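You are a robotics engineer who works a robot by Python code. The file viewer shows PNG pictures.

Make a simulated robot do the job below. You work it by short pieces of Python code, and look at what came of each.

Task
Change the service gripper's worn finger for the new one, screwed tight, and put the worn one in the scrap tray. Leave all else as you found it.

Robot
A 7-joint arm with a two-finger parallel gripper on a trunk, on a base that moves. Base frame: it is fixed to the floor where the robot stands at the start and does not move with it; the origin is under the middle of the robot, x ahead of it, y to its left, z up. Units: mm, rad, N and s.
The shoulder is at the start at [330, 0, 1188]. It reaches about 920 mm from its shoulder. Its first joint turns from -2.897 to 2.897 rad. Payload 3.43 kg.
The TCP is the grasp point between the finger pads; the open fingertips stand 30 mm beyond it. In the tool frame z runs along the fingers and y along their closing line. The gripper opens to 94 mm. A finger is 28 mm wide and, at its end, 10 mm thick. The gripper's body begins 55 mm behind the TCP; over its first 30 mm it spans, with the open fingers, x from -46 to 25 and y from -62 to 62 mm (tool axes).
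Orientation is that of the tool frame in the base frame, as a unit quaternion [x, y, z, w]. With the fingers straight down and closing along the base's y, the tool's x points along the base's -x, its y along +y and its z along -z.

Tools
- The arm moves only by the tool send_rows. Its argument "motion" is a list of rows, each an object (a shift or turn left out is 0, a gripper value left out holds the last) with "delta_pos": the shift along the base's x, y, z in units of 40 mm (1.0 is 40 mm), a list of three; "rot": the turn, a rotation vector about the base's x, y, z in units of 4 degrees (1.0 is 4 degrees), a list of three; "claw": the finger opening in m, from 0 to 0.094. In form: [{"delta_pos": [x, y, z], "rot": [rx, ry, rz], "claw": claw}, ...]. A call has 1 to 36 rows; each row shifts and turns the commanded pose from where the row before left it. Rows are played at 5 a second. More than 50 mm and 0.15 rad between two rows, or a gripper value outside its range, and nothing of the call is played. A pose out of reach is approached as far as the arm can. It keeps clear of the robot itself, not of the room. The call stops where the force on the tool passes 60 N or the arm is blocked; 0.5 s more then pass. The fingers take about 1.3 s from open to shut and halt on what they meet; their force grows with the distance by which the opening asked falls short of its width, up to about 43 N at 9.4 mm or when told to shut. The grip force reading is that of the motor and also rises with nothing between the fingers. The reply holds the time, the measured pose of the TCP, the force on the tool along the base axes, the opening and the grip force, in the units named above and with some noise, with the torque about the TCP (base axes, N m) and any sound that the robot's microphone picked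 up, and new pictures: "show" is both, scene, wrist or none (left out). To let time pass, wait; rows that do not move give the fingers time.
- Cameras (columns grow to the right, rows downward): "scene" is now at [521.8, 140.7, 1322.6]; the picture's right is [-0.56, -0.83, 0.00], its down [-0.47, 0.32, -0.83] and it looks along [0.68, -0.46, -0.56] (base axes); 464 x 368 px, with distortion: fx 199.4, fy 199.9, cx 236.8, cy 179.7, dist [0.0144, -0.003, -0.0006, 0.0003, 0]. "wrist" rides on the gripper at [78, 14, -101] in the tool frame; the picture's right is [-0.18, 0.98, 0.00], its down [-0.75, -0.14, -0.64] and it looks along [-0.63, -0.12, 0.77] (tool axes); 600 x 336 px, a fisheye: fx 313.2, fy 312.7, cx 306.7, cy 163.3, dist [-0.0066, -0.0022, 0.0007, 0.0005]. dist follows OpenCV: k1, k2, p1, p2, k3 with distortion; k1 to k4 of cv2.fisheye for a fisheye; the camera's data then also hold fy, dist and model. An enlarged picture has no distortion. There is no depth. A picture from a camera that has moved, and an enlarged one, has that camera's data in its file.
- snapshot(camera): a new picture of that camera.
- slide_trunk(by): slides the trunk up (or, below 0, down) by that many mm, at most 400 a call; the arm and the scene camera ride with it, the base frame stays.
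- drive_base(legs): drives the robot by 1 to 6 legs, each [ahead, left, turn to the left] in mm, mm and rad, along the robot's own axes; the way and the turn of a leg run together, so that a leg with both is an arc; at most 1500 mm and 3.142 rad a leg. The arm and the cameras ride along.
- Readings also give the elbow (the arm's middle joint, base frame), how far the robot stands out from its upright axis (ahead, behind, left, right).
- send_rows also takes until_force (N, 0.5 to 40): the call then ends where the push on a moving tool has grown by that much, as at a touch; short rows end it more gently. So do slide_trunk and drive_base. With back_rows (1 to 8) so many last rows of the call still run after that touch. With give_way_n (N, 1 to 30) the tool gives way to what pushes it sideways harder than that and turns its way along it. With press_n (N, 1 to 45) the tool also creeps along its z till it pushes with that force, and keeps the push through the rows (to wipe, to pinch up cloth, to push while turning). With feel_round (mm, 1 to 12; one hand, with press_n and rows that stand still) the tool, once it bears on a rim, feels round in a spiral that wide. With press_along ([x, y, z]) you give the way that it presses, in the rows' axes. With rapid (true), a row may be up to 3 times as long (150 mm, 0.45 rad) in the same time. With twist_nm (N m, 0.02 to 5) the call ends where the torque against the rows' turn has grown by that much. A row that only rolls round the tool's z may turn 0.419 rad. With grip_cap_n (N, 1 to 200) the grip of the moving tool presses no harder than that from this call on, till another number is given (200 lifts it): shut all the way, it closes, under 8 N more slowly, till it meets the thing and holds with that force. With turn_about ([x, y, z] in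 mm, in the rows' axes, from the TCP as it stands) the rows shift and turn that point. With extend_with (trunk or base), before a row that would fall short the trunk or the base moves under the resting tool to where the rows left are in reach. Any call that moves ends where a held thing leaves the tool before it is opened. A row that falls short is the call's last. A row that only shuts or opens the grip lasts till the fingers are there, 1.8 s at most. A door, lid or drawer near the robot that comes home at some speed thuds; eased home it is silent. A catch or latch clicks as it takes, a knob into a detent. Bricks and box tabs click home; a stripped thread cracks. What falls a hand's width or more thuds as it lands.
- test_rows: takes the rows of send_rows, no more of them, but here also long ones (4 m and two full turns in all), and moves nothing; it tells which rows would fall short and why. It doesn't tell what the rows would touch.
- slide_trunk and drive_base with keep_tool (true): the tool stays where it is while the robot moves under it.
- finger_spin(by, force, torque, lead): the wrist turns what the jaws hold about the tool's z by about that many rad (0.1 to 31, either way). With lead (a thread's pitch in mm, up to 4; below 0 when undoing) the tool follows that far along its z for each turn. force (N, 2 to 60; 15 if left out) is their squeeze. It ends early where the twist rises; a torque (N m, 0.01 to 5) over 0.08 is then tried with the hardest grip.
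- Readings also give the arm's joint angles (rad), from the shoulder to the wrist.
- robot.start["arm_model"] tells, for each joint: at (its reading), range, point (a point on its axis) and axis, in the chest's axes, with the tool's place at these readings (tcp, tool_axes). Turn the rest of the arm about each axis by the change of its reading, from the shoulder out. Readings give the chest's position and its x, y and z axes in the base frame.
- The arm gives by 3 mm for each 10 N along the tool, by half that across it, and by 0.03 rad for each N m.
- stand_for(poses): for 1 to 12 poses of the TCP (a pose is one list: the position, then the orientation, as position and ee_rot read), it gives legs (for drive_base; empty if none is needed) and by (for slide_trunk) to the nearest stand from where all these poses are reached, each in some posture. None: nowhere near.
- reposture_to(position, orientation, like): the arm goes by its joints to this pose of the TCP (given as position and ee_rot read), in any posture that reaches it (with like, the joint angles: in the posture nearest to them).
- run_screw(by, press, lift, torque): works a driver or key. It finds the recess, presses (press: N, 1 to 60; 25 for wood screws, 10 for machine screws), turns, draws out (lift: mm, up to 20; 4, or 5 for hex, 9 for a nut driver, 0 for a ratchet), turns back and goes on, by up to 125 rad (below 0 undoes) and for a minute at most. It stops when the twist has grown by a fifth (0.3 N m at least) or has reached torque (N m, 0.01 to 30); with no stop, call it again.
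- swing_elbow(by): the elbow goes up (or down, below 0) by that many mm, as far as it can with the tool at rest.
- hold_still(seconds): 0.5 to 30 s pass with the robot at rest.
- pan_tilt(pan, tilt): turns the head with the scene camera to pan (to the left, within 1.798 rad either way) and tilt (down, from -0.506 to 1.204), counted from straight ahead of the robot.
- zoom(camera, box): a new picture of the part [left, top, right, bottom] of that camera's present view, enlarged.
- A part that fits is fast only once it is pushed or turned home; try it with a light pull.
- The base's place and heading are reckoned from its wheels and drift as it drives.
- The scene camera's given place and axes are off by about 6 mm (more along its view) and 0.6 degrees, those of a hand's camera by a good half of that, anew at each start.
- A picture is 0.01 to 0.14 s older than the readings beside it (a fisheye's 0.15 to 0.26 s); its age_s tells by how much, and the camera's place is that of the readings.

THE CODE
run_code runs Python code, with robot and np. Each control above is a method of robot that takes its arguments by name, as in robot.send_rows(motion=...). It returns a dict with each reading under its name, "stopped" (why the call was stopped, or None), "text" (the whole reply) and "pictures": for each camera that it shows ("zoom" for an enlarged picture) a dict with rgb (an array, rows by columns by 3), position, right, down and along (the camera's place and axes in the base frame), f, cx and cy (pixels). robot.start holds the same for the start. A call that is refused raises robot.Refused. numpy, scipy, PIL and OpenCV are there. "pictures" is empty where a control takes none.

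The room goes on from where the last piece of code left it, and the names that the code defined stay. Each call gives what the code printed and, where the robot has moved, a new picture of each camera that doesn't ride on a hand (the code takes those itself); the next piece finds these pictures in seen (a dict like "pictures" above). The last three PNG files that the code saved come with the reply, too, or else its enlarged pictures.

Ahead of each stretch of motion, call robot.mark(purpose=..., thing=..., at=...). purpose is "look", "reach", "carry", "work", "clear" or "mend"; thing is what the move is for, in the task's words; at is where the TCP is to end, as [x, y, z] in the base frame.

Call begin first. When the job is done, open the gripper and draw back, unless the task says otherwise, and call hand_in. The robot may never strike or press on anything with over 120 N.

Request:
begin()

```text
The code runs in /workdir/runs/start0.
clock: 0.0
position: [433.4, -333.4, 1063.8]
ee_rot: [0.001, 1.0, 0.001, -0.001]
ft_force: [0.6, -0.3, -0.8]
ft_torque: [0.01, -0.02, 0.02]
width: 94.0
gripper_force: 0.1
joint angles: [2.325, 1.52, -1.236, 2.498, 1.812, -1.812, 0.192]
elbow: [103.6, -294.7, 1184.0]
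trunk travel left (down, up): [-383.0, 227.0]
robot x, y, heading: [-0.6, -1.2, -0.005]
stands out: [556.0, 450.0, 290.0, 395.0]
chest position: [329.1, -1.0, 1187.8]
chest axes: [[1.0, 0.0, -0.0001], [0.0, 1.0, 0.0001], [0.0001, -0.0001, 1.0]]
head pan, tilt: [-0.599, 0.599]
at 0 s; pictures: scene
```

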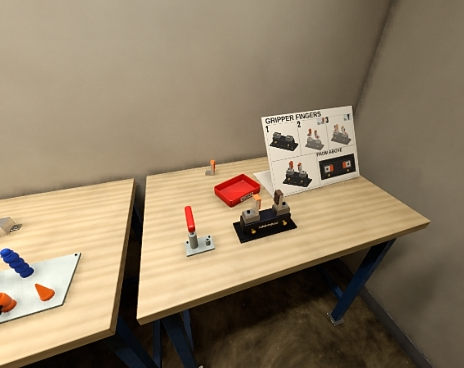

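```python
from PIL import Image
print(robot.start.keys())
print(robot.start['arm_model'])
def sv(p,name):
    Image.fromarray(np.asarray(p['rgb']).astype(np.uint8)).save(name)
z1=robot.zoom(camera='scene',box=[255,100,365,200]); 
z2=robot.zoom(camera='scene',box=[225,180,305,250])
z3=robot.zoom(camera='scene',box=[165,150,265,265])
print(z1['text']); print({k:(v if k!='rgb' else v.shape) for k,v in z1['pictures']['zoom'].items()})
```

```text
dict_keys(['stopped', 'text', 'clock', 'position', 'ee_rot', 'ft_force', 'ft_torque', 'width', 'gripper_force', 'joint angles', 'elbow', 'trunk travel left (down, up)', 'robot x, y, heading', 'stands out', 'chest position', 'chest axes', 'head pan, tilt', 'pictures', 'arm_model'])
{'at': [2.3253, 1.51983, -1.23569, 2.49687, 1.812, -1.81113, 0.19251], 'range': [[-2.86234, 2.86234], [-1.15192, 2.16421], [-2.56563, 2.56563], [0.03491, 2.56563], [-2.86234, 2.86234], [-2.00713, 2.00713], [-3.00197, 3.00197]], 'point': [[-0.1, 0.1, 100.2], [-0.1, 0.1, 0.2], [-76.2, -80.9, -5.4], [-228.4, -294.6, -6.3], [-123.2, -311.2, 27.4], [102.4, -333.1, 80.7], [102.4, -333.1, 10.7]], 'axis': [[0.0001, -0.0001, -1.0], [-0.7287, 0.6849, -0.0001], [-0.684, -0.7277, -0.0509], [-0.2727, 0.1903, 0.9431], [0.9533, 0.1857, 0.2381], [0.1912, -0.9816, 0.0], [0.0001, 0.0, -1.0]], 'slides': [False, False, False, False, False, False, False], 'tcp': [102.5, -333.1, -124.3], 'tool_axes': [[-1.0, 0.0001, -0.0001], [0.0001, 1.0, 0.0], [0.0001, 0.0, -1.0]]}
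3.76 times; it has an f, cx and cy of its own
{'position': array([ 521.8,  140.7, 1322.6]), 'right': array([-0.5631, -0.8264,  0.    ]), 'down': array([-0.4662,  0.3176, -0.8257]), 'along': array([ 0.6824, -0.4649, -0.5641]), 'f': 749.2, 'cx': -41.6, 'cy': 297.8, 'age_s': 0.091, 'rgb': (374, 464, 3)}
at 0 s; pictures: 002_zoom.png, 003_zoom.png, 004_zoom.png
```

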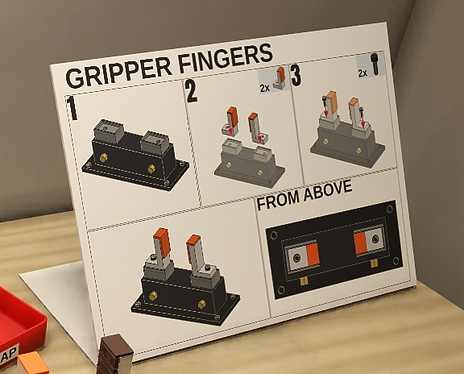

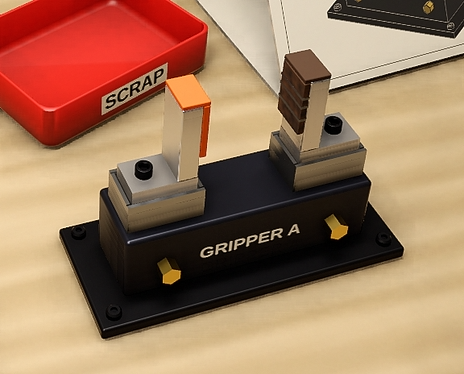

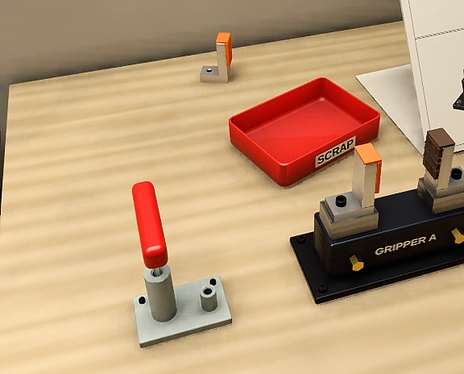

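```python
z1=robot.zoom(camera='scene',box=[175,200,225,262]); 
z2=robot.zoom(camera='scene',box=[262,185,302,225])
z3=robot.zoom(camera='scene',box=[195,152,229,182])
```

```text
at 0 s; pictures: 005_zoom.png, 006_zoom.png, 007_zoom.png
```

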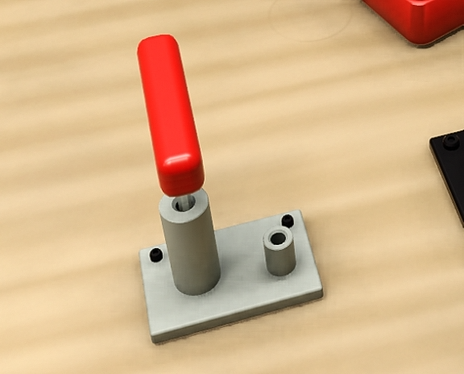

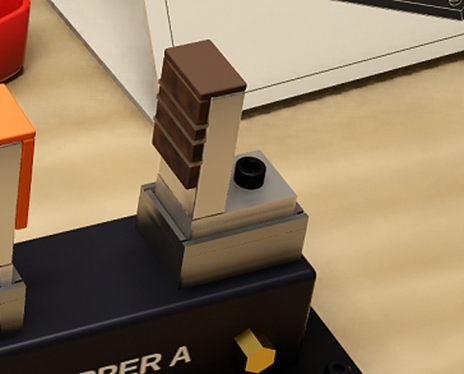

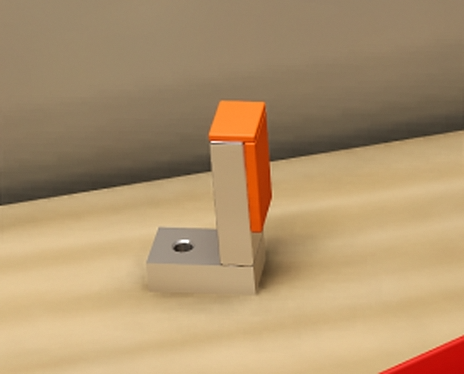

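```python
a=robot.zoom(camera='scene',box=[295,108,360,155]); 
b=robot.zoom(camera='scene',box=[270,148,362,195])
w=robot.snapshot(camera='wrist')
sv(a['pictures']['zoom'],'a.png');sv(b['pictures']['zoom'],'b.png');sv(w['pictures']['wrist'],'w.png')
print({k:(v if k!='rgb' else v.shape) for k,v in w['pictures']['wrist'].items()})
print({k:(v if k!='rgb' else v.shape) for k,v in robot.start['pictures']['scene'].items()})
```

```text
{'position': array([ 356. , -318.6, 1163.9]), 'right': array([ 1.853e-01,  9.827e-01, -8.000e-04]), 'down': array([ 0.7535, -0.1416,  0.642 ]), 'along': array([ 0.6308, -0.1196, -0.7667]), 'f': 313.2, 'cx': 306.7, 'cy': 163.3, 'fy': 312.7, 'dist': array([-0.0066, -0.0022,  0.0007,  0.0005]), 'model': 'fisheye', 'age_s': 0.19, 'rgb': (336, 600, 3)}
{'position': array([ 521.8,  140.7, 1322.6]), 'right': array([-0.5631, -0.8264,  0.    ]), 'down': array([-0.4662,  0.3176, -0.8257]), 'along': array([ 0.6824, -0.4649, -0.5641]), 'f': 199.4, 'cx': 236.8, 'cy': 179.7, 'fy': 199.9, 'dist': array([ 0.0144, -0.003 , -0.0006,  0.0003,  0.    ]), 'model': 'radial', 'age_s': 0.091, 'rgb': (368, 464, 3)}
at 0 s; pictures: a.png, b.png, w.png
```

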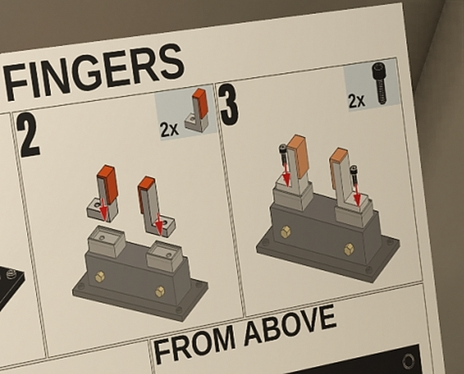

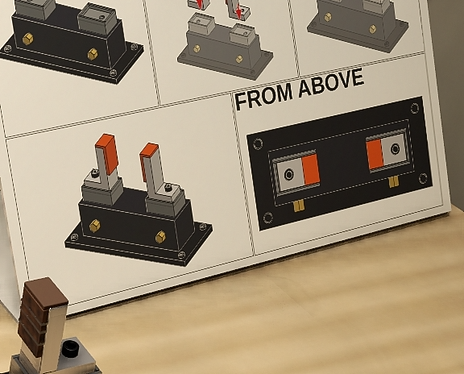

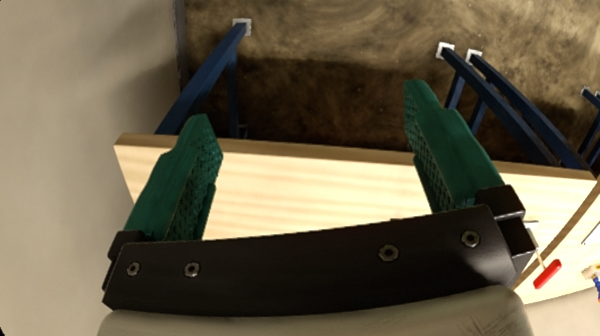

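```python
import cv2
from scipy.spatial.transform import Rotation as R
np.set_printoptions(precision=2,suppress=True)
def ray(p,u,v):
    f=p['f'];fy=p.get('fy',f)
    K=np.array([[f,0,p['cx']],[0,fy,p['cy']],[0,0,1.]])
    pt=np.array([[[u,v]]],float)
    m=p.get('model')
    if m=='fisheye': x,y=cv2.fisheye.undistortPoints(pt,K,np.array(p['dist'],float))[0,0]
    elif m=='radial': x,y=cv2.undistortPoints(pt,K,np.array(p['dist'],float))[0,0]
    else: x,y=(u-p['cx'])/f,(v-p['cy'])/fy
    d=x*np.array(p['right'])+y*np.array(p['down'])+np.array(p['along'])
    return np.array(p['position'],float),d/np.linalg.norm(d)
def proj(p,X):
    X=np.atleast_2d(np.array(X,float))-p['position']
    C=np.stack([X@p['right'],X@p['down'],X@p['along']],1)
    f=p['f'];fy=p.get('fy',f)
    K=np.array([[f,0,p['cx']],[0,fy,p['cy']],[0,0,1.]])
    m=p.get('model')
    if m=='fisheye': return cv2.fisheye.projectPoints(C[None],np.zeros(3),np.zeros(3),K,np.array(p['dist'],float))[0][0]
    d=np.array(p['dist'],float) if m=='radial' else np.zeros(5)
    return cv2.projectPoints(C,np.zeros(3),np.zeros(3),K,d)[0][:,0]
def tri(*rays):
    A=np.zeros((3,3));b=np.zeros(3)
    for o,d in rays:
        M=np.eye(3)-np.outer(d,d);A+=M;b+=M@o
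    X=np.linalg.solve(A,b)
    return X,np.array([np.linalg.norm(np.cross(X-o,d)) for o,d in rays])
def onz(p,u,v,z):
    o,d=ray(p,u,v);return o+d*(z-o[2])/d[2]
S0=robot.start['pictures']['scene'];W0=w['pictures']['wrist']
Zkey=z1['pictures']['zoom'];Zworn=z2['pictures']['zoom'];Znew=z3['pictures']['zoom']
print(tri(ray(S0,431,223),ray(W0,114,145)))
print(tri(ray(S0,189.5,218),ray(W0,547,273)))
c1=robot.zoom(camera='scene',box=[405,205,445,240])['pictures']['zoom']
c2=robot.zoom(camera='wrist',box=[90,120,170,170])['pictures']['zoom']
c3=robot.zoom(camera='wrist',box=[480,150,600,310])['pictures']['zoom']
```

```text
(array([ 547.98, -663.7 ,  820.44]), array([1.92, 1.92]))
(array([874.62,  41.09, 964.58]), array([5.77, 5.77]))
at 0 s; pictures: 011_zoom.png, 012_zoom.png, 013_zoom.png
```

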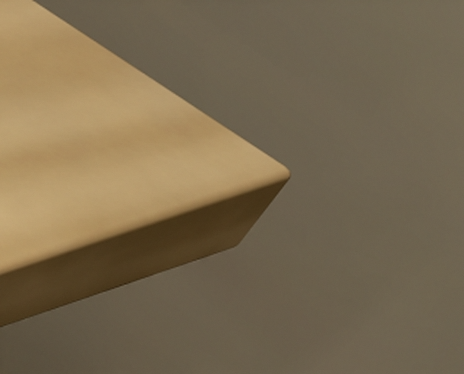

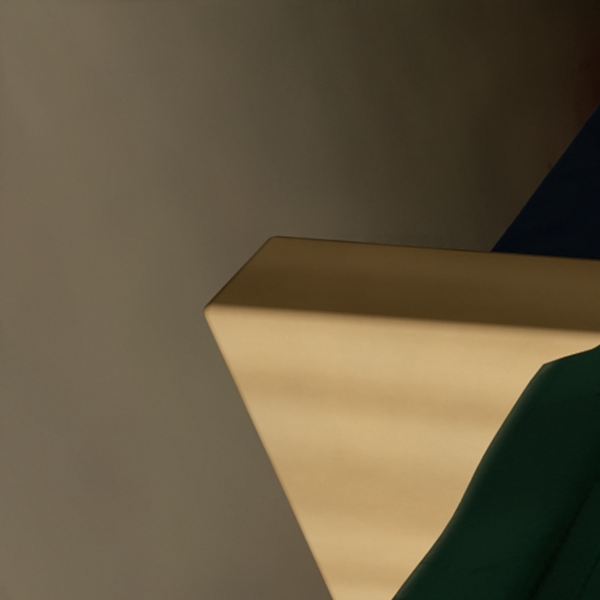

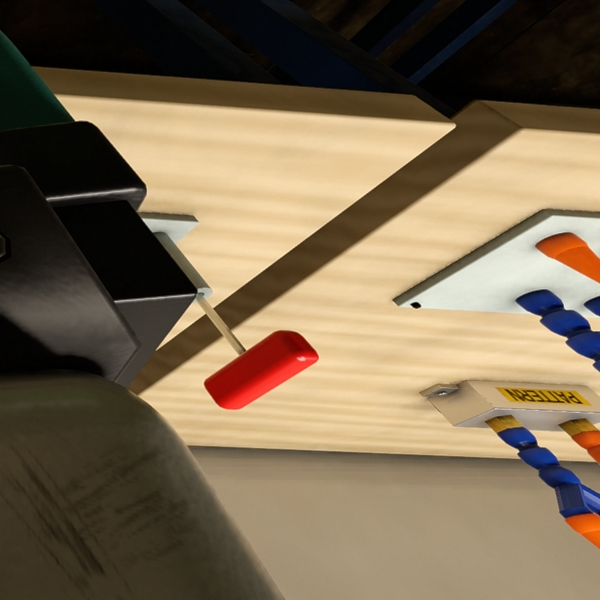

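```python
c4=robot.zoom(camera='scene',box=[120,300,160,335])['pictures']['zoom']
print(tri(ray(c1,290,175),ray(c2,205,311)))
print(tri(ray(S0,137,319),ray(c3,455,124)))
for zt in (820,):
    for n,(u,v) in dict(fl=(137,319),fr=(431,223),bl=(146,176),newf=(211,174),tray=(237,192),gr=(265,228),stand=(200,246),card_l=(271,198),card_r=(359,177)).items():
        print(n,onz(S0,u,v,zt))
Zg=robot.zoom(camera='scene',box=[225,180,305,250])['pictures']['zoom']
for u,v in [(59,231),(104,331),(404,250)]: print(onz(Zg,u,v,826))
print(robot.start['text'])
```

```text
(array([ 550.65, -666.95,  821.28]), array([3.68, 3.68]))
(array([782.7 , 212.22, 847.37]), array([6.51, 6.51]))
fl [804.93 213.95 820.  ]
fr [ 549.1  -667.48  820.  ]
bl [1388.59   53.42  820.  ]
newf [1236.35 -200.56  820.  ]
tray [1055.66 -223.99  820.  ]
gr [ 844.56 -191.72  820.  ]
stand [900.88  16.27 820.  ]
card_l [ 948.61 -313.04  820.  ]
card_r [ 835.58 -743.11  820.  ]
[ 917.27 -111.87  826.  ]
[839.35 -91.18 826.  ]
[ 785.21 -277.92  826.  ]
clock: 0.0
position: [433.4, -333.4, 1063.8]
ee_rot: [0.001, 1.0, 0.001, -0.001]
ft_force: [0.6, -0.3, -0.8]
ft_torque: [0.01, -0.02, 0.02]
width: 94.0
gripper_force: 0.1
joint angles: [2.325, 1.52, -1.236, 2.498, 1.812, -1.812, 0.192]
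elbow: [103.6, -294.7, 1184.0]
trunk travel left (down, up): [-383.0, 227.0]
robot x, y, heading: [-0.6, -1.2, -0.005]
stands out: [556.0, 450.0, 290.0, 395.0]
chest position: [329.1, -1.0, 1187.8]
chest axes: [[1.0, 0.0, -0.0001], [0.0, 1.0, 0.0001], [0.0001, -0.0001, 1.0]]
head pan, tilt: [-0.599, 0.599]
at 0 s; pictures: 014_zoom.png, 015_zoom.png
```

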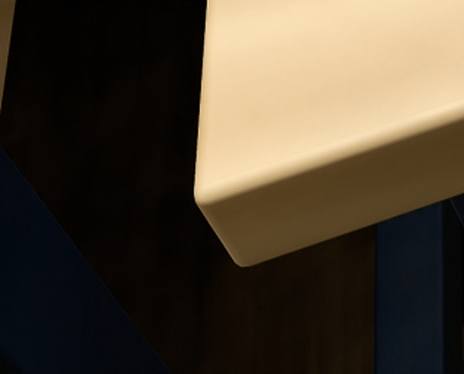

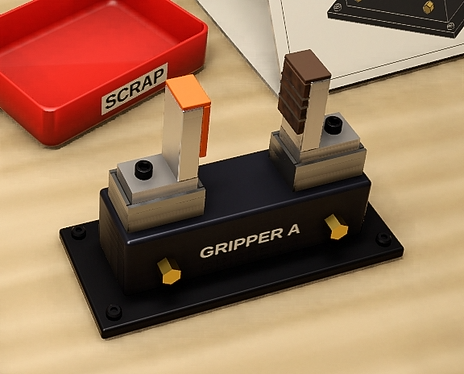

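```python
print(tri(ray(c4,196,194),ray(c3,455,124)))
AM=robot.start['arm_model']
q0=np.array(AM['at']);AP=np.array(AM['point']);AA=np.array(AM['axis']);AA/=np.linalg.norm(AA,axis=1)[:,None];RG=np.array(AM['range'])
def fk(q,pts=False):
    Rm=np.eye(3);t=np.zeros(3);P=[]
    for i in range(7):
        P.append(Rm@AP[i]+t)
        Ri=R.from_rotvec(AA[i]*(q[i]-q0[i])).as_matrix()
        ti=AP[i]-Ri@AP[i]
        t=Rm@ti+t;Rm=Rm@Ri
    p=Rm@np.array(AM['tcp'])+t;Rt=Rm@np.array(AM['tool_axes']).T
    return (p,Rt,np.array(P)) if pts else (p,Rt)
for e in (0.035,0.2,0.4,0.6,0.8,1,1.5,2,2.3,2.5,2.565):
    q=q0.copy();q[3]=e
    print(e,np.linalg.norm(fk(q,True)[2][5]))
def Rdown(yaw): return R.from_euler('z',yaw)*R.from_quat([0,1,0,0])
def pose(p,yaw): return list(map(float,p))+list(map(float,Rdown(yaw).as_quat()))
th=-0.282
for u,v,z in [(250,165,920),(250,165,930)]: print('screw',onz(Zworn,u,v,z))
print('key',onz(Zkey,197,278,836),onz(Zkey,280,264,836))
print('new',onz(Znew,148,291,828),onz(Znew,256,293,828))
P=[pose([890,33,965],th),pose([890,33,1040],th),pose([825,-235,1060],th),pose([825,-235,945],th+1.57),pose([1047,-218,890],th),pose([1222,-200,890],th)]
print(robot.stand_for(poses=P)['text'])
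```

```text
(array([783.98, 212.74, 847.22]), array([7.29, 7.29]))
0.035 705.1862274265436
0.2 713.391148992951
0.4 716.8415362463634
0.6 713.1444298542482
0.8 702.337005386427
1 684.5279639051884
1.5 610.7184733887445
2 499.09376621773583
2.3 416.81951115764707
2.5 356.73783494083693
2.565 336.43727609482823
screw [ 824.83 -240.27  920.  ]
screw [ 817.3  -230.81  930.  ]
key [898.01  34.36 836.  ] [882.79  -2.42 836.  ]
new [1229.58 -168.28  828.  ] [1206.32 -200.06  828.  ]
legs: [[300.0, -150.0, 0.0]]
by: 0.0
at 0 s; pictures: scene
```

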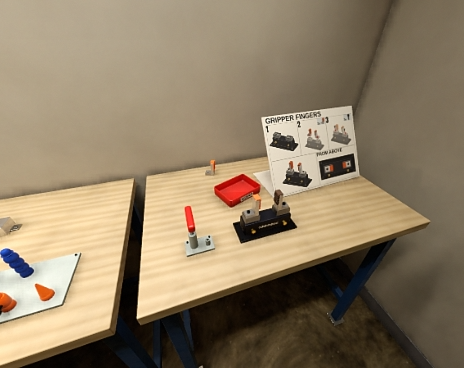

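```python
U=np.array([np.cos(th),np.sin(th),0]);V=np.array([-np.sin(th),np.cos(th),0])
cur=robot.start
def seq_rows(p0,y0,seq):
    rows=[];p=np.array(p0,float);y=y0
    for q,yy in seq:
        q=np.array(q,float)
        rows.append(dict(delta_pos=list(map(float,(q-p)/40)),rot=[0,0,float(np.degrees(yy-y)/4)]));p=q;y=yy
    return rows
h=np.pi/2
SEQ=[([895,33,1060],th),([895,33,965],th),([895,33,1070],th),([820,-235,1080],th),([820,-235,1050],th),([895,33,1070],th),([895,33,965],th),([895,33,1040],th),
([820,-235,1030],th+h),([820,-235,945],th+h),([820,-235,1030],th+h),([880,-5,1030],th+h),([880,-5,890],th+h),([880,-5,1030],th+h),([825,-215,1030],th+h),([1047,-218,1000],0),([1047,-218,890],0),([1218,-195,980],-2.2),([1218,-195,890],-2.2),([1100,-195,1050],-1),([825,-215,1050],th+h),([825,-215,965],th+h)]
def test_stand(bx,by,bh,dz=0):
    Rb=R.from_euler('z',-bh)
    s=[(Rb.apply(np.array(p)-[bx,by,dz]),y-bh) for p,y in SEQ]
    return robot.test_rows(motion=seq_rows(cur['position'],0,s))['text']
for du,dv,bh in [(233,0,th),(260,0,th),(290,-40,th)]:
    b=du*U+dv*V
    print(du,dv,b,test_stand(b[0],b[1],bh))
```

```text
233 0 [223.8  -64.84   0.  ] would fall short: row 1, 2, 3, 4, 5, 6, 7, 8, 9, 10, 11, 12, 13, 14, 15, 16, 17, 18, 19, 20, 21, 22 (row 1: joint 4 at its end (1 is at the shoulder); short by 615.0 mm and 0.0 rad; another posture of the arm reaches the last pose; with extend_with the robot looks for a place from which the rows are in reach)
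260 0 [249.73 -72.35   0.  ] would fall short: row 1, 2, 3, 4, 5, 6, 7, 8, 9, 10, 11, 12, 13, 14, 15, 16, 17, 18, 19, 20, 21, 22 (row 1: joint 4 at its end (1 is at the shoulder); short by 608.0 mm and 0.0 rad; another posture of the arm reaches the last pose; with extend_with the robot looks for a place from which the rows are in reach)
290 -40 [ 267.41 -119.12    0.  ] would fall short: row 1, 2, 3, 4, 5, 6, 7, 8, 9, 10, 11, 12, 13, 14, 15, 16, 17, 18, 19, 20, 21, 22 (row 1: joint 4 at its end (1 is at the shoulder); short by 643.0 mm and 0.0 rad; another posture of the arm reaches the last pose; with extend_with the robot looks for a place from which the rows are in reach)
at 0 s; pictures: scene
```

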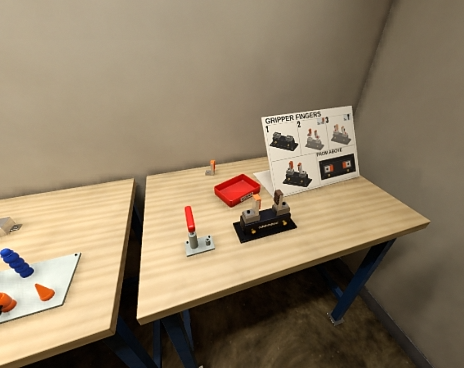

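```python
def test_stand(bx,by,bh,dz=0,SEQ=SEQ):
    Rb=R.from_euler('z',-bh)
    s=[([720,-200,1060-dz],0),([740,100,1060-dz],0)]+[(Rb.apply(np.array(p)-[bx,by,dz]),y-bh) for p,y in SEQ]
    return robot.test_rows(motion=seq_rows(cur['position'],0,s))['text']
for du,dv,bh,dz in [(150,0,th,0),(200,0,th,0),(233,0,th,0),(260,0,th,0),(290,-40,th,0),(233,0,th,-120),(260,0,th,-120),(260,0,th,-200),(260,0,th,200)]:
    b=du*U+dv*V
    print(du,dv,dz,test_stand(b[0],b[1],bh,dz))
```

```text
Traceback (most recent call last):
  File "code8", line 8, in <module>
    print(du,dv,dz,test_stand(b[0],b[1],bh,dz))
                   ~~~~~~~~~~^^^^^^^^^^^^^^^^^
  File "code8", line 5, in test_stand
    return robot.test_rows(motion=seq_rows(cur['position'],0,s))['text']
           ~~~~~~~~~~~~~~~^^^^^^^^^^^^^^^^^^^^^^^^^^^^^^^^^^^^^^
Refused: row 23 goes too far
at 0 s; pictures: scene
```

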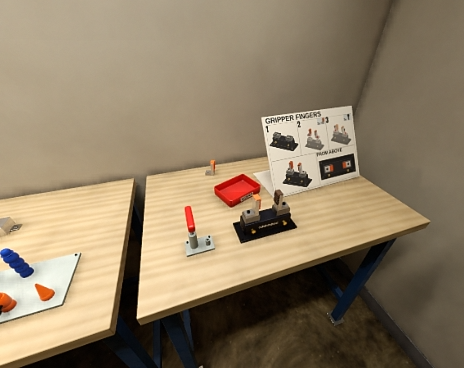

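```python
SEQ=[([895,33,1070],th),([895,33,965],th),([820,-235,1070],th),
([820,-235,945],th+h),([880,-5,1030],th+h),([880,-5,890],th+h),([825,-215,1030],th+h),([1047,-218,890],0),([1218,-195,980],-2.2),([1218,-195,890],-2.2),([1100,-195,1050],-1),([825,-215,1050],th+h),([825,-215,965],th+h)]
for du,dv,bh,dz in [(150,0,th,0),(200,0,th,0),(233,0,th,0),(260,0,th,0),(290,-40,th,0),(233,0,th,-120),(260,0,th,-120),(260,0,th,-200),(260,0,th,200)]:
    b=du*U+dv*V
    print(du,dv,dz,test_stand(b[0],b[1],bh,dz,SEQ))
```

```text
150 0 0 would fall short: row 11, 12, 13 (row 11: the arm is stretched; short by 49.0 mm and 0.541 rad; another posture of the arm reaches the last pose; with extend_with the robot looks for a place from which the rows are in reach)
200 0 0 would fall short: row 5, 6, 7, 9, 14, 15 (row 5: the arm would meet the robot's body; short by 86.0 mm and 0.0 rad; another posture of the arm reaches the last pose; with extend_with the robot looks for a place from which the rows are in reach)
233 0 0 would fall short: row 5, 6, 7, 9, 10, 14, 15 (row 5: the arm would meet the robot's body; short by 189.0 mm and 0.0 rad; another posture of the arm reaches the last pose; with extend_with the robot looks for a place from which the rows are in reach)
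260 0 0 would fall short: row 5, 6, 7, 9, 10, 14, 15 (row 5: joint 4 at its end (1 is at the shoulder); short by 231.0 mm and 0.0 rad; another posture of the arm reaches the last pose; with extend_with the robot looks for a place from which the rows are in reach)
290 -40 0 would fall short: row 5, 6, 7, 9, 10, 14, 15 (row 5: joint 4 at its end (1 is at the shoulder); short by 221.0 mm and 0.0 rad; another posture of the arm reaches the last pose; with extend_with the robot looks for a place from which the rows are in reach)
233 0 -120 would fall short: row 5, 6, 7, 8, 9, 10, 15 (row 5: the arm would meet the robot's body; short by 260.0 mm and 0.0 rad; another posture of the arm reaches the last pose; with extend_with the robot looks for a place from which the rows are in reach)
260 0 -120 would fall short: row 3, 4, 5, 6, 7, 8, 9, 10, 11, 14, 15 (row 3: the arm would meet the robot's body; short by 35.0 mm and 0.0 rad; another posture of the arm reaches the last pose; with extend_with the robot looks for a place from which the rows are in reach)
260 0 -200 would fall short: row 4, 5, 6, 7, 8, 9, 10, 11, 15 (row 4: the arm would meet the robot's body; short by 33.0 mm and 0.0 rad; the last pose is in reach with the trunk moved by -50.0 mm; with extend_with the robot looks for a place from which the rows are in reach)
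260 0 200 would fall short: row 5, 6, 9, 14, 15 (row 5: joint 4, 6 at its end (1 is at the shoulder); short by 121.0 mm and 0.0 rad; another posture of the arm reaches the last pose; with extend_with the robot looks for a place from which the rows are in reach)
at 0 s; pictures: scene
```

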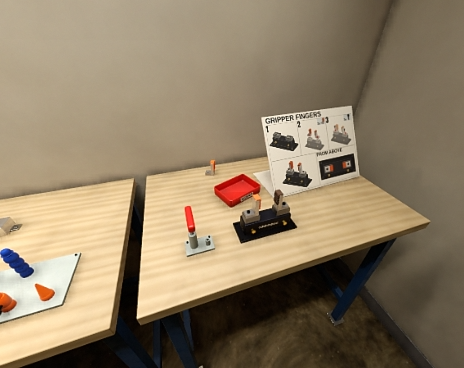

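```python
import time
t0=time.time()
for du,dv,bh,dz in [(170,0,th,0),(185,0,th,0),(170,80,th,0),(190,80,th,0),(170,150,th,0),(190,150,th,0),(210,150,th,0),(190,-80,th,0),(210,-80,th,0),(230,-150,th,0),(190,80,th,-60),(190,150,th,-60),(190,80,th,60)]:
    b=du*U+dv*V
    print(du,dv,dz,test_stand(b[0],b[1],bh,dz,SEQ)[:150])
print(time.time()-t0)
```

```text
170 0 0 would fall short: row 11, 12, 13 (row 11: the arm is stretched; short by 25.0 mm and 0.262 rad; another posture of the arm reaches the last pose; with
185 0 0 would fall short: row 6, 11, 12 (row 6: the arm would meet the robot's body; short by 67.0 mm and 0.838 rad; another posture of the arm reaches the la
170 80 0 would fall short: row 11, 12 (row 11: the arm is stretched; short by 11.0 mm and 0.105 rad; another posture of the arm reaches the last pose; with ext
190 80 0 would fall short: row 5, 6, 7, 9, 15 (row 5: the arm would meet the robot's body; short by 149.0 mm and 0.0 rad; another posture of the arm reaches th
170 150 0 would fall short: row 11, 12 (row 11: the arm is stretched; short by 6.0 mm and 0.052 rad; another posture of the arm reaches the last pose; with exte
190 150 0 would fall short: row 5, 6, 7, 8, 9 (row 5: the arm would meet the robot's body; short by 237.0 mm and 0.0 rad; another posture of the arm reaches the
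210 150 0 would fall short: row 4, 5, 6, 7, 8, 9, 10, 15 (row 4: the arm would meet the robot's body; short by 57.0 mm and 0.0 rad; another posture of the arm r
190 -80 0 would fall short: row 11, 12, 13 (row 11: the arm is stretched; short by 26.0 mm and 0.279 rad; another posture of the arm reaches the last pose; with
210 -80 0 would fall short: row 5, 6, 7, 9, 11, 12, 15 (row 5: the arm would meet the robot's body; short by 17.0 mm and 0.0 rad; another posture of the arm rea
230 -150 0 would fall short: row 6, 7, 11, 12 (row 6: the arm would meet the robot's body; short by 109.0 mm and 1.361 rad; another posture of the arm reaches th
190 80 -60 would fall short: row 7, 8, 9 (row 7: the arm would meet the robot's body; short by 232.0 mm and 0.0 rad; another posture of the arm reaches the last 
190 150 -60 would fall short: row 8, 9 (row 8: the arm would meet the robot's body; short by 61.0 mm and 0.0 rad; another posture of the arm reaches the last pose
190 80 60 would fall short: row 5, 6, 9, 12, 14 (row 5: joint 4, 6 at its end (1 is at the shoulder); short by 151.0 mm and 0.0 rad; another posture of the arm 
32.15975594520569
at 0 s; pictures: scene
```

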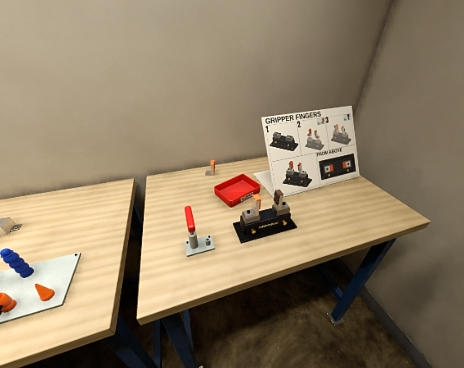

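```python
for bx,by,dz in [(180,-30,0),(190,-30,0),(200,-30,0),(210,-30,0),(190,0,0),(205,0,0),(220,0,0),(180,-30,-50),(195,-30,-50),(205,0,-50),(190,-70,0),(205,-70,0)]:
    print(bx,by,dz,test_stand(bx,by,0,dz,SEQ)[:150])
```

```text
180 -30 0 would fall short: row 11, 12 (row 11: the arm is stretched; short by 10.0 mm and 0.105 rad; another posture of the arm reaches the last pose; with ext
190 -30 0 would fall short: row 12 (row 12: the arm is stretched; short by 23.0 mm and 0.0 rad; another posture of the arm reaches the last pose; with extend_wi
200 -30 0 would fall short: row 5, 6, 7, 9 (row 5: the arm would meet the robot's body; short by 172.0 mm and 0.0 rad; another posture of the arm reaches the la
210 -30 0 would fall short: row 5, 6, 7, 9 (row 5: the arm would meet the robot's body; short by 233.0 mm and 0.0 rad; another posture of the arm reaches the la
190 0 0 would fall short: row 11, 12 (row 11: the arm is stretched; short by 7.0 mm and 0.07 rad; another posture of the arm reaches the last pose; with exten
205 0 0 would fall short: row 7, 9 (row 7: the arm would meet the robot's body; short by 128.0 mm and 0.0 rad; another posture of the arm reaches the last pos
220 0 0 would fall short: row 5, 6, 7, 8, 9 (row 5: joint 4 at its end (1 is at the shoulder); short by 272.0 mm and 0.0 rad; another posture of the arm reach
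180 -30 -50 would fall short: row 11, 12 (row 11: the arm is stretched; short by 11.0 mm and 0.122 rad; another posture of the arm reaches the last pose; with ext
195 -30 -50 would fall short: row 9 (row 9: the arm would meet the robot's body; short by 171.0 mm and 0.0 rad; another posture of the arm reaches the last pose; 
205 0 -50 would fall short: row 9 (row 9: joint 4, 6 at its end (1 is at the shoulder); short by 217.0 mm and 0.0 rad; another posture of the arm reaches the la
190 -70 0 would fall short: row 5, 7, 9 (row 5: the arm would meet the robot's body; short by 123.0 mm and 0.0 rad; another posture of the arm reaches the last 
205 -70 0 would fall short: row 5, 6, 7, 9, 10, 14, 15 (row 5: the arm would meet the robot's body; short by 208.0 mm and 0.0 rad; another posture of the arm re
at 0 s; pictures: scene
```

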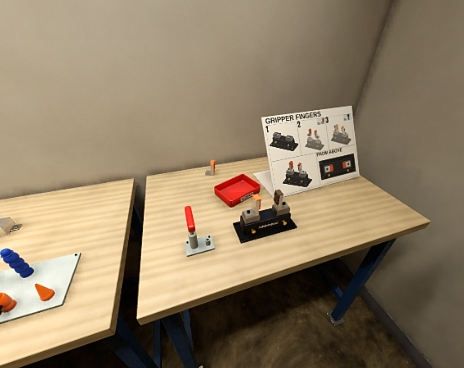

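```python
for i in range(5):
    r=robot.snapshot(camera='wrist');p=r['pictures']['wrist']
    print(p['position'],np.round(p['along'],4).tolist(),r.get('position'),r.get('ee_rot'))
print(r.keys(),r['text'])
print(test_stand(0,0,0,0,SEQ[:7]))
a=robot.zoom(camera='wrist',box=[110,90,260,250])['pictures']['zoom']
b=robot.zoom(camera='wrist',box=[370,65,530,225])['pictures']['zoom']
```

```text
[ 356.  -318.6 1163.9] [0.6308, -0.1196, -0.7667] None None
[ 356.  -318.6 1163.9] [0.6308, -0.1196, -0.7667] None None
[ 356.  -318.6 1163.9] [0.6308, -0.1196, -0.7667] None None
[ 356.  -318.6 1163.9] [0.6308, -0.1196, -0.7667] None None
[ 356.  -318.6 1163.9] [0.6308, -0.1196, -0.7667] None None
dict_keys(['stopped', 'text', 'taken', 'pictures']) taken
every row is in reach
at 0 s; pictures: scene, 067_zoom.png, 068_zoom.png
```

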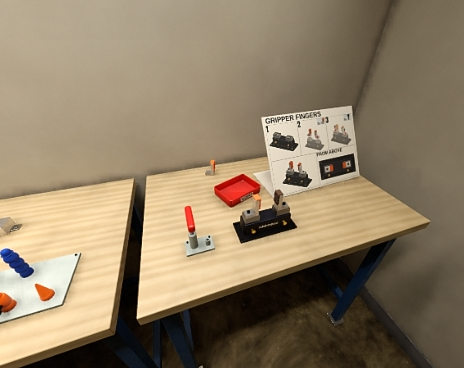

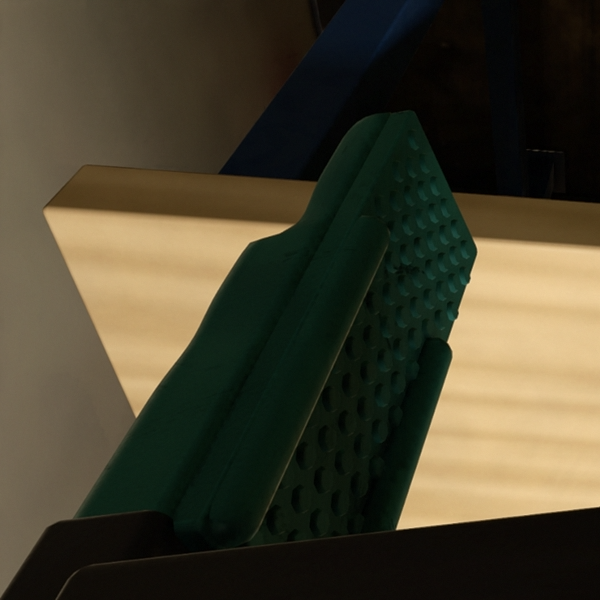

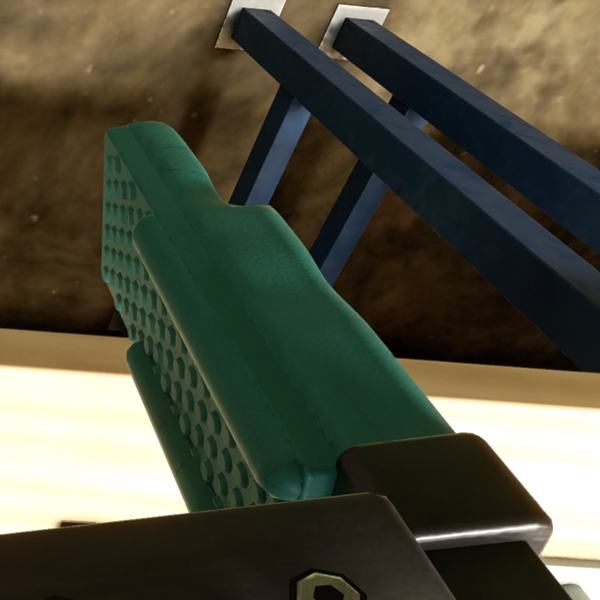

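```python
FA,FB=a,b
Rt=R.from_quat(cur['ee_rot']).as_matrix();pt=np.array(cur['position'])
print(cur['ee_rot'],cur['position'])
print('cam in tool',Rt.T@(W0['position']-pt), (Rt.T@np.stack([W0['right'],W0['down'],W0['along']],1)).T.round(4).tolist())
def tool_ray(p,u,v,Rt=Rt,pt=pt):
    o,d=ray(p,u,v);return Rt.T@(o-pt),Rt.T@d
for P_,pts,y in [(FA,[(413,110),(477,250),(388,228),(450,345)],-47),(FB,[(106,129),(102,279),(134,225),(127,350)],47)]:
    for u,v in pts:
        o,d=tool_ray(P_,u,v);print(o+d*(y-o[1])/d[1], o+d*(30-o[2])/d[2])
# key handle from the two views
print('tube top',tri(ray(Zkey,184,204),ray(c3,201,294)))
for z in (960,970,980): print(z,onz(Zkey,157,38,z),onz(Zkey,178,162,z))
for z in (960,970,980): print(z,onz(c3,222,400,z),onz(c3,312,352,z))
```

```text
[0.001, 1.0, 0.001, -0.001] [433.4, -333.4, 1063.8]
cam in tool [ 77.63  14.84 -99.92] [[-0.1833, 0.9831, 0.0024], [-0.7525, -0.1388, -0.6438], [-0.6326, -0.1199, 0.7652]]
[ 13.15 -47.    26.1 ] [ 11.15 -48.91  30.  ]
[-13.52 -47.    25.87] [-16.51 -49.03  30.  ]
[  7.58 -47.     4.71] [ -9.35 -61.95  30.  ]
[-14.71 -47.     4.78] [-36.96 -61.9   30.  ]
[13.72 47.   25.17] [11.25 48.24 30.  ]
[-14.77  47.    25.12] [-18.38  48.26  30.  ]
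[ 6.57 47.    8.16] [-7.8 53.5 30. ]
[-17.33  47.     8.31] [-36.37  53.44  30.  ]
tube top (array([874.48,  41.93, 908.46]), array([5.3, 5.3]))
960 [930.38  22.9  960.  ] [857.12  44.8  960.  ]
970 [919.12  26.15 970.  ] [847.87  47.44 970.  ]
980 [907.85  29.4  980.  ] [838.63  50.08 980.  ]
960 [928.14  43.82 960.  ] [855.85  71.29 960.  ]
970 [900.08  26.04 970.  ] [831.33  52.17 970.  ]
980 [872.02   8.27 980.  ] [806.82  33.05 980.  ]
at 0 s; pictures: none, as the robot has not moved
```

```python
LOG=[];PICS={}
cmd=np.array([433.4,-333.2,1063.5,0.,0.,0.]) # x,y,z,yaw,tiltx,tilty
def Rof(c): return R.from_rotvec([c[4],c[5],0])*Rdown(c[3])
def full(w,prev):
    w=list(w);return np.array(w+list(prev[len(w):]),float)
def plan(wps,step=36,rstep=0.12,blend=40,claw=None,minrows=2,ease=True):
    P=[cmd.copy()]
    for w in wps:P.append(full(w,P[-1]))
    D=[P[0]]
    for i in range(1,len(P)-1):
        a,b,c=P[i-1],P[i],P[i+1]
        la=np.linalg.norm((b-a)[:3]);lc=np.linalg.norm((c-b)[:3])
        s=b+(a-b)*min(0.5,blend/max(la,1e-6));e=b+(c-b)*min(0.5,blend/max(lc,1e-6))
        for t in np.linspace(0,1,15):D.append((1-t)**2*s+2*t*(1-t)*b+t*t*e)
    D.append(P[-1]);D=np.array(D);d=np.diff(D,axis=0)
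    L=np.r_[0,np.cumsum(np.maximum(np.linalg.norm(d[:,:3],axis=1)/step,np.linalg.norm(d[:,3:],axis=1)/rstep)+1e-9)]
    n=max(minrows,int(np.ceil(L[-1]+(2 if ease else 0))))
    wgt=np.array([min(1,(k+1)/3,(n-k)/3) if ease else 1 for k in range(n)]);s=np.r_[0,np.cumsum(wgt)]/wgt.sum()*L[-1]
    Q=np.stack([np.interp(s,L,D[:,j]) for j in range(6)],1)
    rows=[]
    for k in range(n):
        row=dict(delta_pos=[float(x) for x in (Q[k+1,:3]-Q[k,:3])/40],rot=[float(x) for x in np.degrees((Rof(Q[k+1])*Rof(Q[k]).inv()).as_rotvec())/4])
        if claw is not None: row['claw']=claw/1000
        rows.append(row)
    return rows,P[-1]
def meas(r):
    Rm=R.from_quat(r['ee_rot']);M=Rm.as_matrix()
    yaw=np.arctan2(-M[1,0],-M[0,0]);yaw+=2*np.pi*np.round((cmd[3]-yaw)/2/np.pi)
    for _ in range(4):
        v=(Rm*Rdown(yaw).inv()).as_rotvec();yaw+=v[2]
    return np.r_[r['position'],yaw,v[0],v[1]]
def rep(r):
    global last
    last=r;LOG.append((cmd.copy(),r));m=meas(r)
    print('t',r['clock'],'stop',r['stopped'],'| cmd',cmd[:3].round(1),np.round(cmd[3:],4).tolist(),'meas',m[:3],np.round(m[3:],4).tolist(),'F',r['ft_force'],'T',r['ft_torque'],'w',r['width'],'gf',r['gripper_force'],'q',r['joint angles'],'chest',r['chest position'])
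def go(wps,tail=0,kw={},**k):
    global cmd
    rows,e=plan(wps,**k)
    rows+= [dict(delta_pos=[0,0,0])]*tail
    assert len(rows)<=36,len(rows)
    t=robot.test_rows(motion=rows)['text']
    assert t.startswith('every row'),t
    r=robot.send_rows(motion=rows,**kw)
    cmd=e.copy()
    if r['stopped']: print(r['text']);cmd=meas(r)
    rep(r);return r
def zat(cam,X,half,name=None,base=None):
    p=base or robot.snapshot(camera=cam)['pictures'][cam]
    u,v=proj(p,X)[0];H,Wd=p['rgb'].shape[:2]
    u=min(max(u,half),Wd-half);v=min(max(v,half),H-half)
    z=robot.zoom(camera=cam,box=[int(round(u-half)),int(round(v-half)),int(round(u+half)),int(round(v+half))])['pictures']['zoom']
    z['cam']=cam;z['base']={k:p[k] for k in ('position','right','down','along')};z['cmd']=cmd.copy();z['log']=len(LOG)-1
    if name: PICS[name]=z;sv(z,name+'.png')
    return z
def snap(name,cam='wrist'):
    p=robot.snapshot(camera=cam)['pictures'][cam];p['cam']=cam;p['base']={k:p[k] for k in ('position','right','down','along')};p['cmd']=cmd.copy();p['log']=len(LOG)-1
    PICS[name]=p;sv(p,name+'.png');return p
robot.mark(purpose='reach',thing='hex key',at=[880,40,970])
r=go([[600,-300,1066,-0.1],[745,-170,1068,-0.2]],blend=90,tail=1)
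p=snap('w1');zat('wrist',[812,-215,945],45,'w1a',p);zat('wrist',[845,-120,945],45,'w1b',p)
print(p['position'])
```

```text
t 3.1 stop None | cmd [ 745. -170. 1068.] [-0.2, 0.0, 0.0] meas [ 743.6 -168.8 1067.4] [-0.1964, 0.0002, 0.002] F [0.0, -0.7, -0.4] T [0.01, 0.01, -0.02] w 94.0 gf 0.1 q [1.346, 1.784, -1.45, 2.162, 1.817, -1.55, 1.026] chest [329.2, -1.0, 1187.8]
[ 671.  -139.8 1169.2]
at 3 s; pictures: scene, w1.png, w1a.png, w1b.png
```

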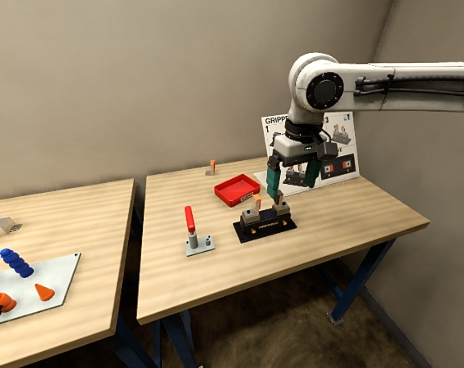

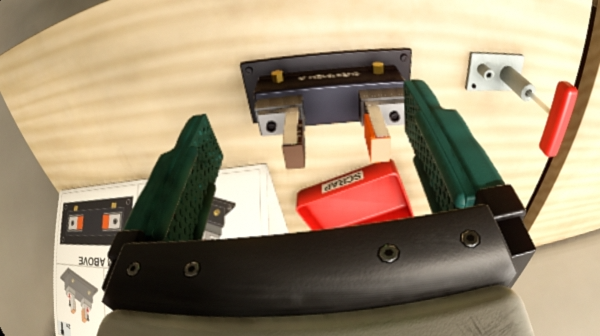

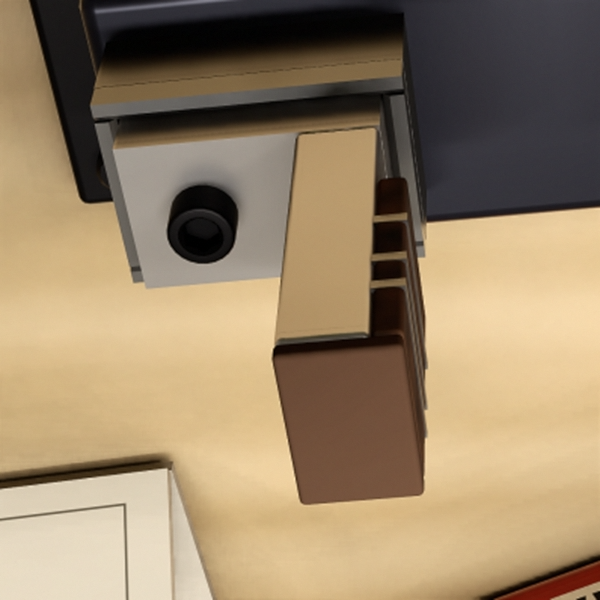

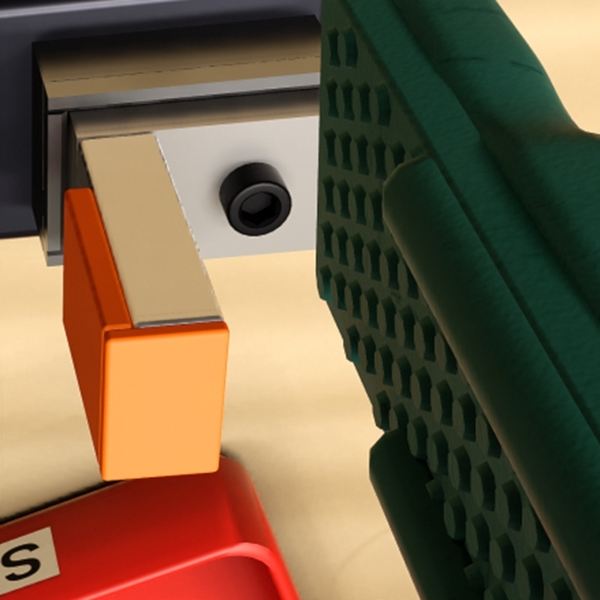

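```python
def zb(cam,box,name):
    p=robot.snapshot(camera=cam)['pictures'][cam]
    z=robot.zoom(camera=cam,box=box)['pictures']['zoom']
    z['cam']=cam;z['base']={k:p[k] for k in ('position','right','down','along')};z['cmd']=cmd.copy();z['log']=len(LOG)-1
    PICS[name]=z;sv(z,name+'.png');return z
zb('wrist',[460,40,540,120],'w1c');zb('wrist',[505,72,595,162],'w1d');zb('wrist',[235,10,420,195],'w1e')
print(r['text'])
```

```text
clock: 3.1
position: [743.6, -168.8, 1067.4]
ee_rot: [0.098, 0.995, 0.0, -0.001]
ft_force: [0.0, -0.7, -0.4]
ft_torque: [0.01, 0.01, -0.02]
width: 94.0
gripper_force: 0.1
joint angles: [1.346, 1.784, -1.45, 2.162, 1.817, -1.55, 1.026]
elbow: [444.4, -344.7, 1271.0]
joints allow a turn about the tool's z of: [1.92, -4.014]
trunk travel left (down, up): [-383.0, 227.0]
robot x, y, heading: [-0.6, -1.2, -0.005]
stands out: [794.0, 450.0, 290.0, 422.0]
chest position: [329.2, -1.0, 1187.8]
chest axes: [[1.0, 0.0, -0.0002], [0.0, 1.0, 0.0001], [0.0002, -0.0001, 1.0]]
head pan, tilt: [-0.599, 0.599]
at 3 s; pictures: w1c.png, w1d.png, w1e.png
```

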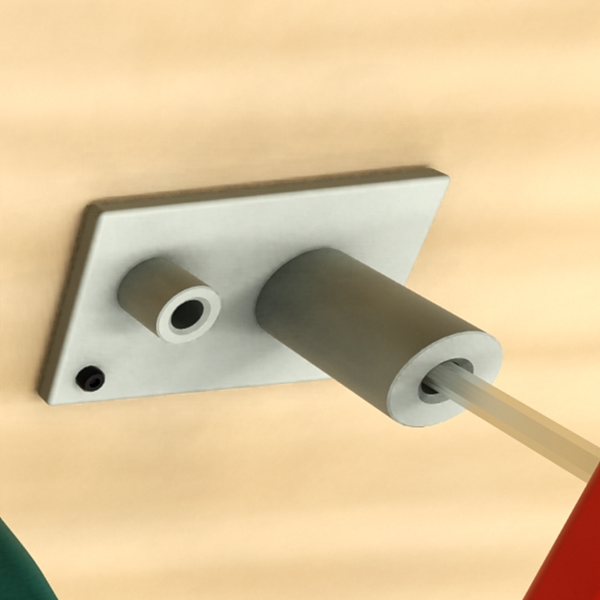

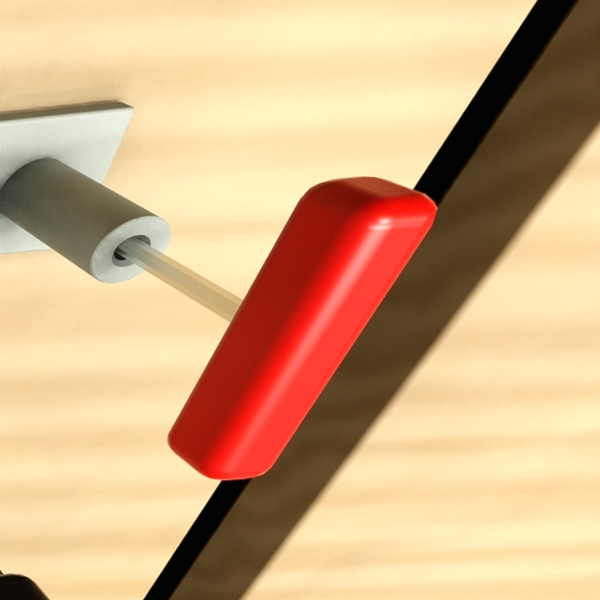

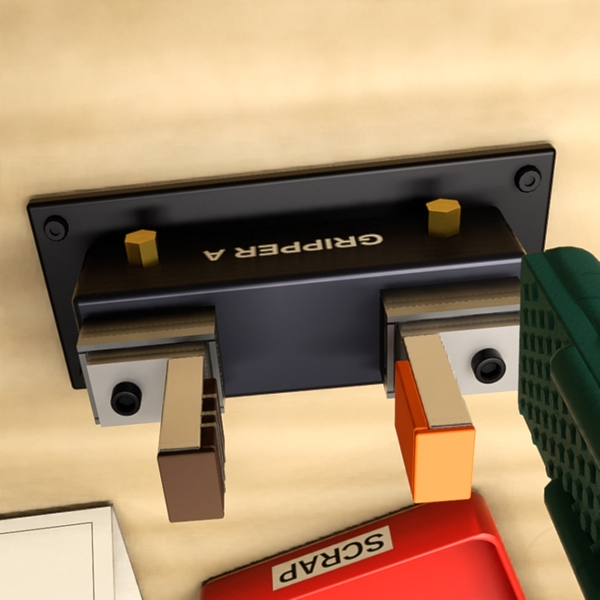

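```python
zb('scene',[260,145,325,210],'s1a');zb('scene',[172,202,228,258],'s1b');zb('scene',[230,180,300,250],'s1c')
print(PICS['s1a']['base'])
```

```text
{'position': array([ 521.9,  140.7, 1322.7]), 'right': array([-0.56, -0.83,  0.  ]), 'down': array([-0.47,  0.32, -0.83]), 'along': array([ 0.68, -0.46, -0.56])}
at 3 s; pictures: s1a.png, s1b.png, s1c.png
```

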